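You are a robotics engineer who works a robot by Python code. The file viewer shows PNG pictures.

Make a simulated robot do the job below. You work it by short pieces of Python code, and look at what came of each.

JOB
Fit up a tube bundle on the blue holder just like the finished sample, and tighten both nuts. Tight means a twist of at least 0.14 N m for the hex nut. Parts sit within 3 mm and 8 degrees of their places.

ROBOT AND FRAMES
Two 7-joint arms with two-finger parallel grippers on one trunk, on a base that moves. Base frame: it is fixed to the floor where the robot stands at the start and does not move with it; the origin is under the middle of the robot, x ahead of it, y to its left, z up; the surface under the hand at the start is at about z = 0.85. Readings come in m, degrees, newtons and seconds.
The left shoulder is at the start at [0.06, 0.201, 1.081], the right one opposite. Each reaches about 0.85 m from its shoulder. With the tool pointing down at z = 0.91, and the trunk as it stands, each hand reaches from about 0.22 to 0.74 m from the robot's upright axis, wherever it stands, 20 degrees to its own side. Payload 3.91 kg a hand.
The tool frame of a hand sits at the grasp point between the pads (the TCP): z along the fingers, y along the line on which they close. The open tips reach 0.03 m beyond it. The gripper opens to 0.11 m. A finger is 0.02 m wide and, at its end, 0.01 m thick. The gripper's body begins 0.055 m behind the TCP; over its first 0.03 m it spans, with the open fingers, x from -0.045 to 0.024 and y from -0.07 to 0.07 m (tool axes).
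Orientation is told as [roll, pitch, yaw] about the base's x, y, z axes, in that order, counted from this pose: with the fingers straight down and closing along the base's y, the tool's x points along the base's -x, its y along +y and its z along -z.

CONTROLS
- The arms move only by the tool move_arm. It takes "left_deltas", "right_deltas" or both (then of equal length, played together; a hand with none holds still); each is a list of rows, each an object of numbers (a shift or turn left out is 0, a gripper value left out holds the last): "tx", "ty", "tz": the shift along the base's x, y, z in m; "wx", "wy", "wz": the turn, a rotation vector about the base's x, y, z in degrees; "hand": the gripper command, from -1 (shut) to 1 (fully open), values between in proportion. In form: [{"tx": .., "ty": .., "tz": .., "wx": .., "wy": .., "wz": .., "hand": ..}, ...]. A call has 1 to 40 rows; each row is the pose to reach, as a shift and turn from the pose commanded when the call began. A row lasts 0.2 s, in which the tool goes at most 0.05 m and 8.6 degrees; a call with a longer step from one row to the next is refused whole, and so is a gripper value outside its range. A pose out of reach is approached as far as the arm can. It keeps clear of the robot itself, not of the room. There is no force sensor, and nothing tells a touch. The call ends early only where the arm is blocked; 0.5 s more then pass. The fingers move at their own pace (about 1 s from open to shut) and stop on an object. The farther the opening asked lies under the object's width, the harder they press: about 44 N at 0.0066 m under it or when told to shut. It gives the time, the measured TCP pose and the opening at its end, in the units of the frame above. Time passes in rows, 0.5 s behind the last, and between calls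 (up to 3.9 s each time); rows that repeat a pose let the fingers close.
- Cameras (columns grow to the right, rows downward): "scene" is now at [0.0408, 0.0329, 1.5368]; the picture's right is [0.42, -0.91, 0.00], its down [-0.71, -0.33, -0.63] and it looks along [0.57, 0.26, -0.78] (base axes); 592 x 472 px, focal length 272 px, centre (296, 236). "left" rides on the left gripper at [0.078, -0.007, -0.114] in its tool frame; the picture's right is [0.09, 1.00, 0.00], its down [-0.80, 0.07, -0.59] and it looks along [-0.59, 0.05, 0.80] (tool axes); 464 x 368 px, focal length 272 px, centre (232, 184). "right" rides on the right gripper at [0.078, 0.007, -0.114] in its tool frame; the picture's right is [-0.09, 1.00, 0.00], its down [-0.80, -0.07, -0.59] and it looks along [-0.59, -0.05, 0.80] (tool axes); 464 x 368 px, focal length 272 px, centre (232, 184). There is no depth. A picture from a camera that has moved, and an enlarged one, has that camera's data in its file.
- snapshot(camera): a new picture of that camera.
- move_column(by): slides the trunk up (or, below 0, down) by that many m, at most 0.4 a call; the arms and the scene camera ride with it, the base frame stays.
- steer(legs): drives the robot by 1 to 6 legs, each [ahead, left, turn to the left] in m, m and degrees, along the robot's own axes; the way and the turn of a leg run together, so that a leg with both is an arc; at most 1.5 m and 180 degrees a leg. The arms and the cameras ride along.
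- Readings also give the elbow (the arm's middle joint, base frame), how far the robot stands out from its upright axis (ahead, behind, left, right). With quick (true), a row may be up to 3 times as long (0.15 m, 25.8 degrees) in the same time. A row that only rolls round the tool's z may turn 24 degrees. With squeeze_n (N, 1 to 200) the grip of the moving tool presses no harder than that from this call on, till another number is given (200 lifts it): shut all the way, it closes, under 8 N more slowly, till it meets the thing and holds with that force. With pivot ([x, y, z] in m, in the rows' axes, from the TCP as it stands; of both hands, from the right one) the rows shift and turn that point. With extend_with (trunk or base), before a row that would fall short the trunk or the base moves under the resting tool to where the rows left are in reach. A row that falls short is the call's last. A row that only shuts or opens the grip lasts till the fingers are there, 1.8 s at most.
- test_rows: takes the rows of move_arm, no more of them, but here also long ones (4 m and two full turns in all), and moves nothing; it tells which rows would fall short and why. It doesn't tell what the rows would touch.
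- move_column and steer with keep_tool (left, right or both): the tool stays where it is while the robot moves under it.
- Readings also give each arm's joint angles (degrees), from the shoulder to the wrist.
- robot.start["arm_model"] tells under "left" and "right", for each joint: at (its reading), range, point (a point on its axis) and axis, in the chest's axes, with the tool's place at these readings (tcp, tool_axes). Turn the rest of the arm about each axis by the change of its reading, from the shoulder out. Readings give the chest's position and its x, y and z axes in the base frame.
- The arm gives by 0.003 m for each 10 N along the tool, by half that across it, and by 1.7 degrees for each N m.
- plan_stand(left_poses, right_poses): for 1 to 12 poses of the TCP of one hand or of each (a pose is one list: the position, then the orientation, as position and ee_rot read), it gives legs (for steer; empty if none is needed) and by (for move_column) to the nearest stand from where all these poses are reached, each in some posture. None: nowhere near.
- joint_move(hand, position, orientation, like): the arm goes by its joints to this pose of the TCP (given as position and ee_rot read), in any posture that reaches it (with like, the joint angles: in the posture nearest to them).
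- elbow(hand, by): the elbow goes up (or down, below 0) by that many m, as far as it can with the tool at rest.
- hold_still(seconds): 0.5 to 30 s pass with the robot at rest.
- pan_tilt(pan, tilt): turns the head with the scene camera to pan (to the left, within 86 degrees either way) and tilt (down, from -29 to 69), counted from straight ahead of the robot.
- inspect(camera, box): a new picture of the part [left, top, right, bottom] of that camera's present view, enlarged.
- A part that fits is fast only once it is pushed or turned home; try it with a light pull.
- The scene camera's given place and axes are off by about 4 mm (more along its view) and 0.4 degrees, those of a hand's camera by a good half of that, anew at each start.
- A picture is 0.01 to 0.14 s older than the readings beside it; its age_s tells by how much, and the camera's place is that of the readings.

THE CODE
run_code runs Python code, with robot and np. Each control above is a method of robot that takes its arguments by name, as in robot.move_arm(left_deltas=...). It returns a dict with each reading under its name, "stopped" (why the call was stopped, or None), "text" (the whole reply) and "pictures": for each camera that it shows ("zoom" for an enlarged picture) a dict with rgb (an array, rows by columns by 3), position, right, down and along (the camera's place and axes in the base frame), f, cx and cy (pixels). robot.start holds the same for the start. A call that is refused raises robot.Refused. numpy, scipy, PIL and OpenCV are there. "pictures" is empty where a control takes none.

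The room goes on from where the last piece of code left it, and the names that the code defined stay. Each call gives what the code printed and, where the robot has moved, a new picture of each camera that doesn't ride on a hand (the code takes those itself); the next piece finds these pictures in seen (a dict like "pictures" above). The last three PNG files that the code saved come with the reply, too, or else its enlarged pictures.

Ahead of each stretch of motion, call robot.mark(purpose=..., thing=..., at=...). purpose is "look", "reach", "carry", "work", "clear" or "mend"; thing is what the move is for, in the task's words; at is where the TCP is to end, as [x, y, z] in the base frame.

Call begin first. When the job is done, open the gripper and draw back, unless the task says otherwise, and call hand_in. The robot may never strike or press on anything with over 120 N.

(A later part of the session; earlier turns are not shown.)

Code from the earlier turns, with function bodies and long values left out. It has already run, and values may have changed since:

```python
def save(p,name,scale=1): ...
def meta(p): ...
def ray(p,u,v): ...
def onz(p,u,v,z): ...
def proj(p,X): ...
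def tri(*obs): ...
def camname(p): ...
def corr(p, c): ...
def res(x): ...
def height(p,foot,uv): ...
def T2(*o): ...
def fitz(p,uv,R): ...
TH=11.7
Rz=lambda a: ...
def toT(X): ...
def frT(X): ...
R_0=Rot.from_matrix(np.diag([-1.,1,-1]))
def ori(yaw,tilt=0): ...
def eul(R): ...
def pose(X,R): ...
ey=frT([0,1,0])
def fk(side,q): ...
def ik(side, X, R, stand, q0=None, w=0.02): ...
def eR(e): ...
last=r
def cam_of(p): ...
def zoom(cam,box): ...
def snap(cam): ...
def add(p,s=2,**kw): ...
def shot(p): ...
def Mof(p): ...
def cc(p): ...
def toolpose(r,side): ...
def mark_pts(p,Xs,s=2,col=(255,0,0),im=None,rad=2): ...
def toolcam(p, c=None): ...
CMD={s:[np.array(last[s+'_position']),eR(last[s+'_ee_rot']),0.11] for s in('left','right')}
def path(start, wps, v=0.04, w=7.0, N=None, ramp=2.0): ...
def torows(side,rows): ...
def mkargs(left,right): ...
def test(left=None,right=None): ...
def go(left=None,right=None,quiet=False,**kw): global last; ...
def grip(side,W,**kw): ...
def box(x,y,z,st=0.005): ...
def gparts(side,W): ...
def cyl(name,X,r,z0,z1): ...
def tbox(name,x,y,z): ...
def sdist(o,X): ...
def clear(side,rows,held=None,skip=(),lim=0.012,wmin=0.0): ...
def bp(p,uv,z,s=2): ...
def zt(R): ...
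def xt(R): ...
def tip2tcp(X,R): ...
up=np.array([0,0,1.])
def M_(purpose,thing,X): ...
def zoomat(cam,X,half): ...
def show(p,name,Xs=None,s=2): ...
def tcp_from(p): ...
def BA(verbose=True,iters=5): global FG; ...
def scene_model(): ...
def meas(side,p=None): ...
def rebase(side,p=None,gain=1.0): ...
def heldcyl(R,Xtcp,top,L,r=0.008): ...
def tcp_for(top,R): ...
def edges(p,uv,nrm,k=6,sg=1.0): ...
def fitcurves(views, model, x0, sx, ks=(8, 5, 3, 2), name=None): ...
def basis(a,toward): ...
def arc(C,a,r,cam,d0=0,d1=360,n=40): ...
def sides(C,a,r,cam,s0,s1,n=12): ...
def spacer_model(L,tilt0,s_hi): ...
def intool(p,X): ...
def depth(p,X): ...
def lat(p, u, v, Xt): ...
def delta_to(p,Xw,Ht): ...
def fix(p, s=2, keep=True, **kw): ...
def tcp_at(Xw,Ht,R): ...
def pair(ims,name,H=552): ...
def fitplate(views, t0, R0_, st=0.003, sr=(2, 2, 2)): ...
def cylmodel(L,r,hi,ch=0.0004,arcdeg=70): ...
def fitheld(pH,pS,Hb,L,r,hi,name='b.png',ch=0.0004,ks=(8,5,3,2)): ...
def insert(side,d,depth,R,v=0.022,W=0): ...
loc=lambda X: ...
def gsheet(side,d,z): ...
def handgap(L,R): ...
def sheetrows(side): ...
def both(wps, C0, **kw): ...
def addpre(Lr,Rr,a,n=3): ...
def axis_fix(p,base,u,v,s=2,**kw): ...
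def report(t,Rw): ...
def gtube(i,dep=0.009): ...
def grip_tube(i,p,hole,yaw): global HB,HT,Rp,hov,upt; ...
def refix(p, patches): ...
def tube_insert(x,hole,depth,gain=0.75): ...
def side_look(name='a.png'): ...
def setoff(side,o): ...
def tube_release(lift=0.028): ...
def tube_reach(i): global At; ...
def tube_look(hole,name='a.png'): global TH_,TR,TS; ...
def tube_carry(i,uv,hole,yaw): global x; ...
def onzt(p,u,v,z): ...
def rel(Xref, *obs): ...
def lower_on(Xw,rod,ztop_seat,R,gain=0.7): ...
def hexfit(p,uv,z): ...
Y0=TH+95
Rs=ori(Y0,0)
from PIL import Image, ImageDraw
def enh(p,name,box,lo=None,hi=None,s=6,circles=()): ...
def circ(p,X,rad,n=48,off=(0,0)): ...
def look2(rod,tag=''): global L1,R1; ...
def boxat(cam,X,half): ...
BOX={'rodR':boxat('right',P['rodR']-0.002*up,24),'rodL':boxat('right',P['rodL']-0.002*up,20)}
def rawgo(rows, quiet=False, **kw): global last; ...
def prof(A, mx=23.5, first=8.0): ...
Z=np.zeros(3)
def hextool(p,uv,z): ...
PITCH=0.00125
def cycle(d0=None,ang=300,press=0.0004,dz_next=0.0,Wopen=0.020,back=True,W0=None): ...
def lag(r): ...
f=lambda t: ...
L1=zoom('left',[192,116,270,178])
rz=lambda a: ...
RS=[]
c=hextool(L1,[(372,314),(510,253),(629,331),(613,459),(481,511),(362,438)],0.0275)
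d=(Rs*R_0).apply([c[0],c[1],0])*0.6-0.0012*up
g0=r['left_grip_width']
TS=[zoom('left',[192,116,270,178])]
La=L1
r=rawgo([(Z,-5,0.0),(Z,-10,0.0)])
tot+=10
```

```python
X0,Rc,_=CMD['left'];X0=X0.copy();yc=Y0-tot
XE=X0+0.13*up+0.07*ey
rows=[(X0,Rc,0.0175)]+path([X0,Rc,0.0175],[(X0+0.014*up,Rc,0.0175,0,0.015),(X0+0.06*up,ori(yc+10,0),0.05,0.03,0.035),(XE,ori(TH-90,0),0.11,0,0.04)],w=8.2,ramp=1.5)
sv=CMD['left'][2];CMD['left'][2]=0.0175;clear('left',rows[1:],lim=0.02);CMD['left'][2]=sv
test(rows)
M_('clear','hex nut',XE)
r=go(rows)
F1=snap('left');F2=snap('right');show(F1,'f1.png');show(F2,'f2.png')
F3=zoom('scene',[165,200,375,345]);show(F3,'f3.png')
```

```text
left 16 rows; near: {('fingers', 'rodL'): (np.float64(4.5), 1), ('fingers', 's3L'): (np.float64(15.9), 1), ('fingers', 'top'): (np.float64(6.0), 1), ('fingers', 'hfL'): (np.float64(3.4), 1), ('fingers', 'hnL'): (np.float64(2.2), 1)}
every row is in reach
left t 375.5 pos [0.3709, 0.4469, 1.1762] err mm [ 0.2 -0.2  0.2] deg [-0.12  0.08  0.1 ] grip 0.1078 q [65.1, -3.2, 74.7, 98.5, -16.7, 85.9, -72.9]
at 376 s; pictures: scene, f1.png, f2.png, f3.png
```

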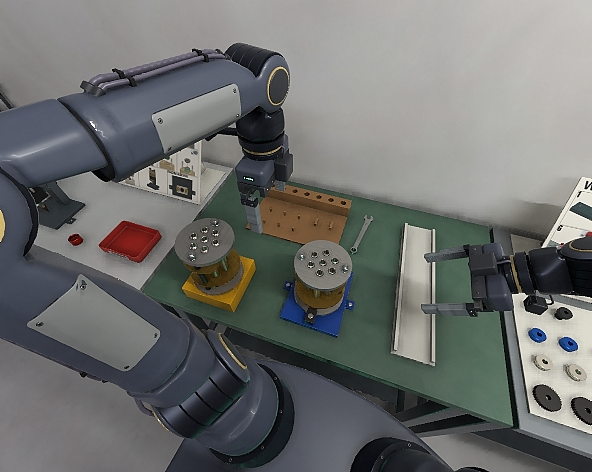

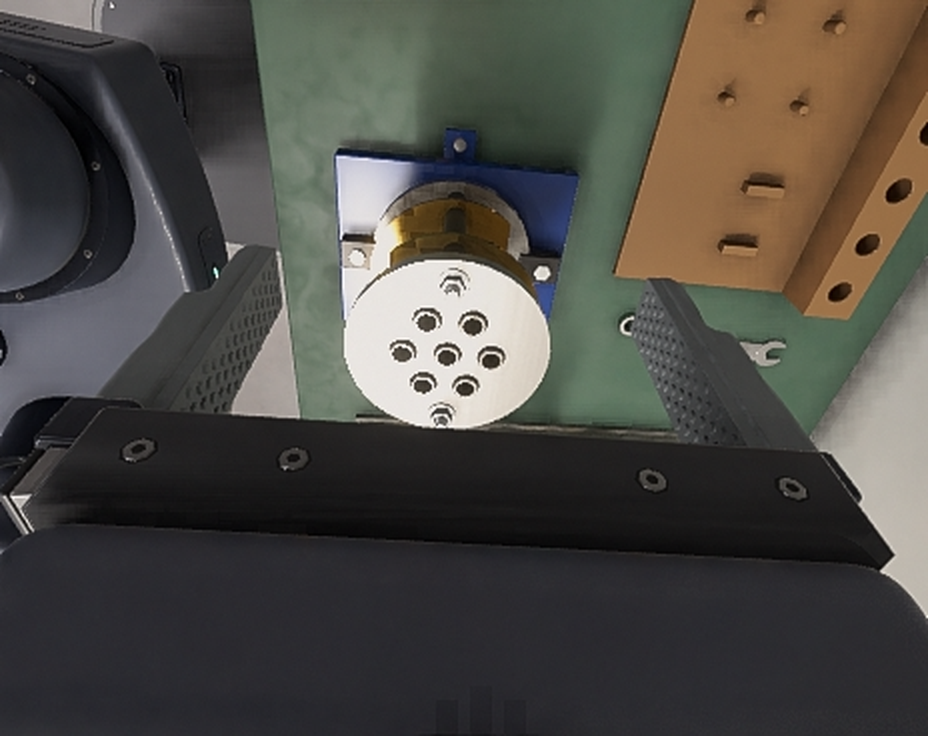

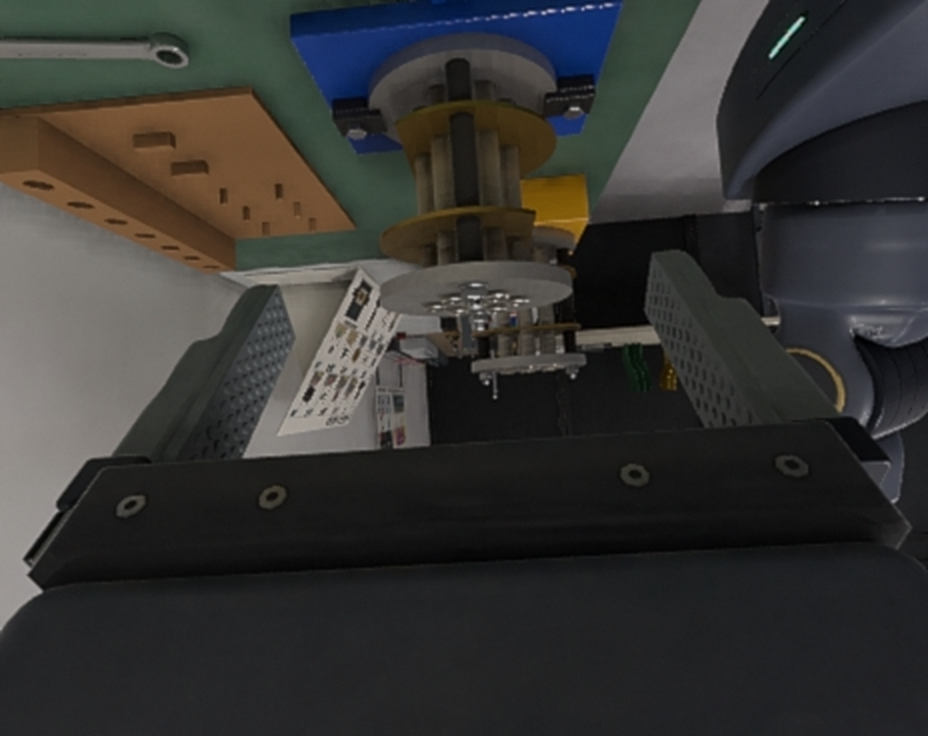

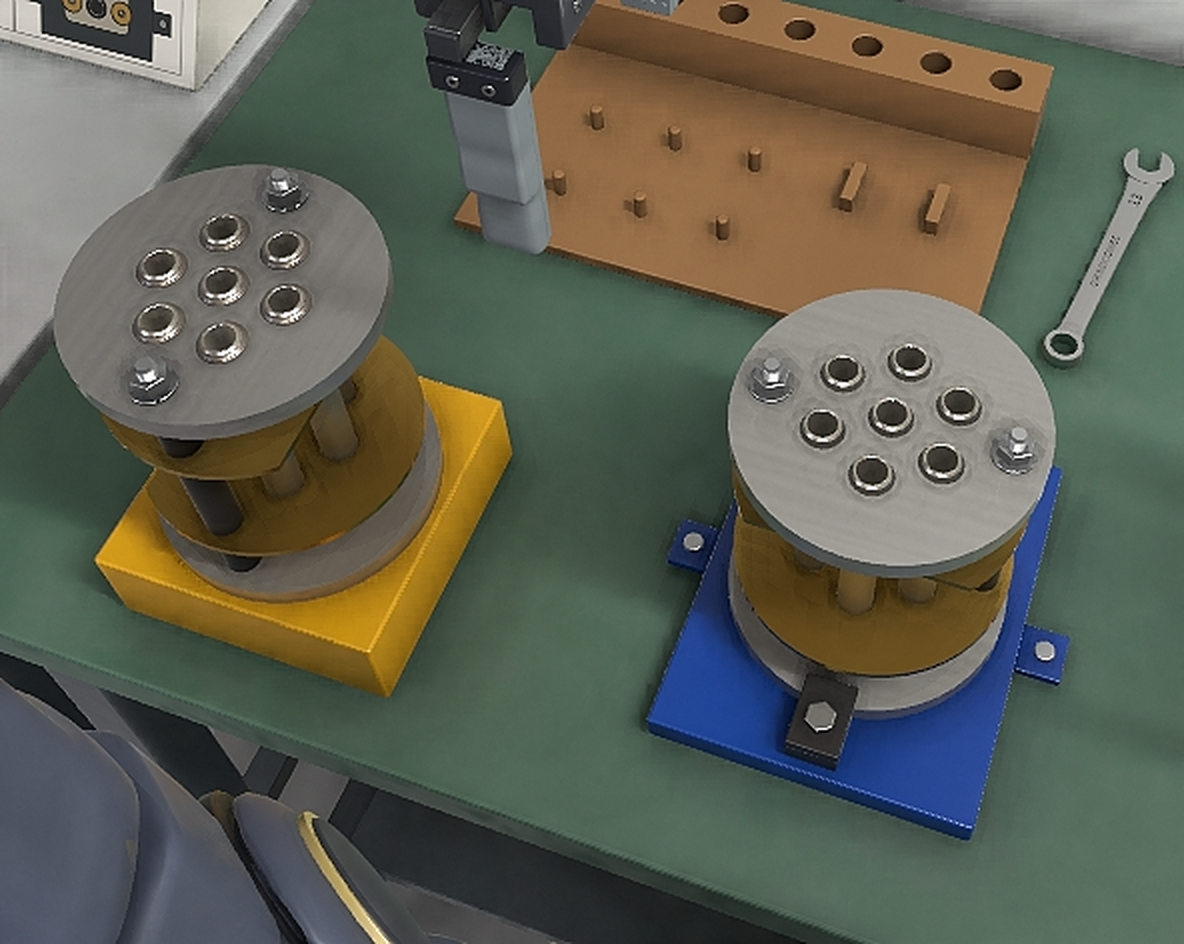

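```python
G1=zoom('right',[205,128,277,185]);show(G1,'g1.png')
G2=zoom('right',[145,5,335,170]);Image.fromarray(G2['rgb'][::-1,::-1]).resize((G2['rgb'].shape[1]*2,G2['rgb'].shape[0]*2),Image.BICUBIC).save('g2.png')
G3=zoom('left',[160,115,290,220]);show(G3,'g3.png')
print(last['left_grip_width'],last['right_grip_width'],last['left_position'],last['right_position'])
```

```text
0.1078 0.1084 [0.3709, 0.4469, 1.1762] [0.4396, 0.1064, 1.0681]
at 376 s; pictures: g1.png, g2.png, g3.png
```

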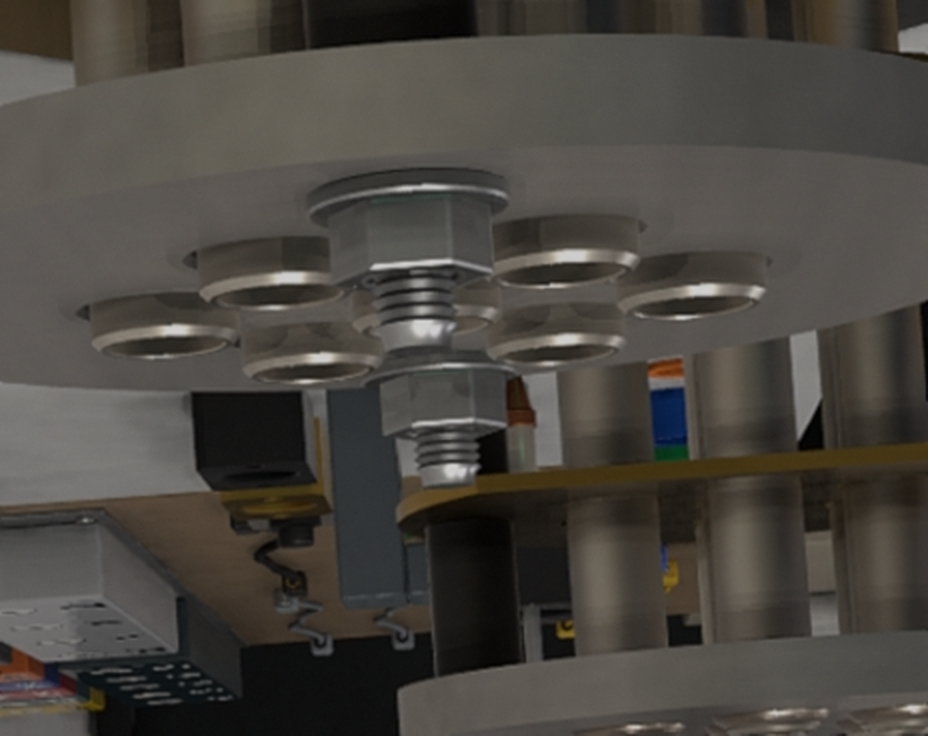

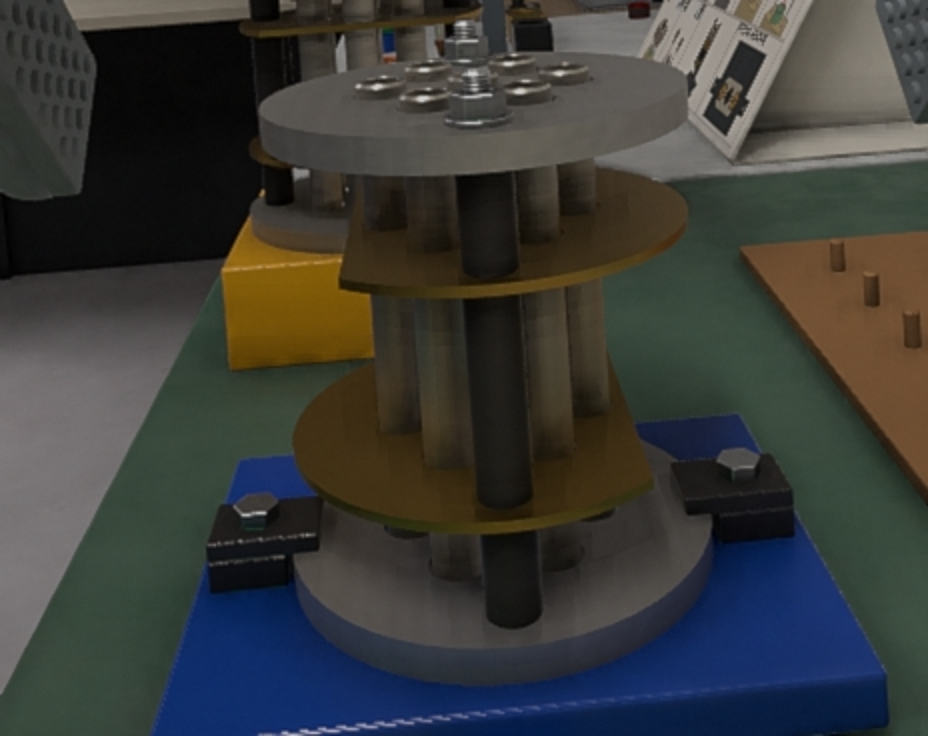

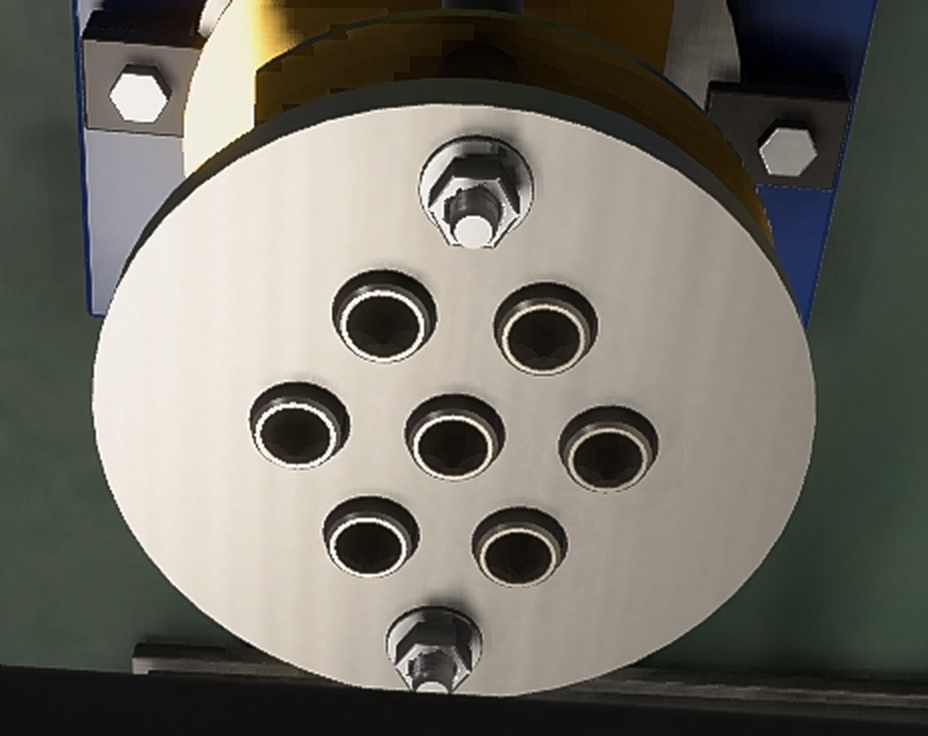

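Request:
hand_in()

```text
Handed in.
```

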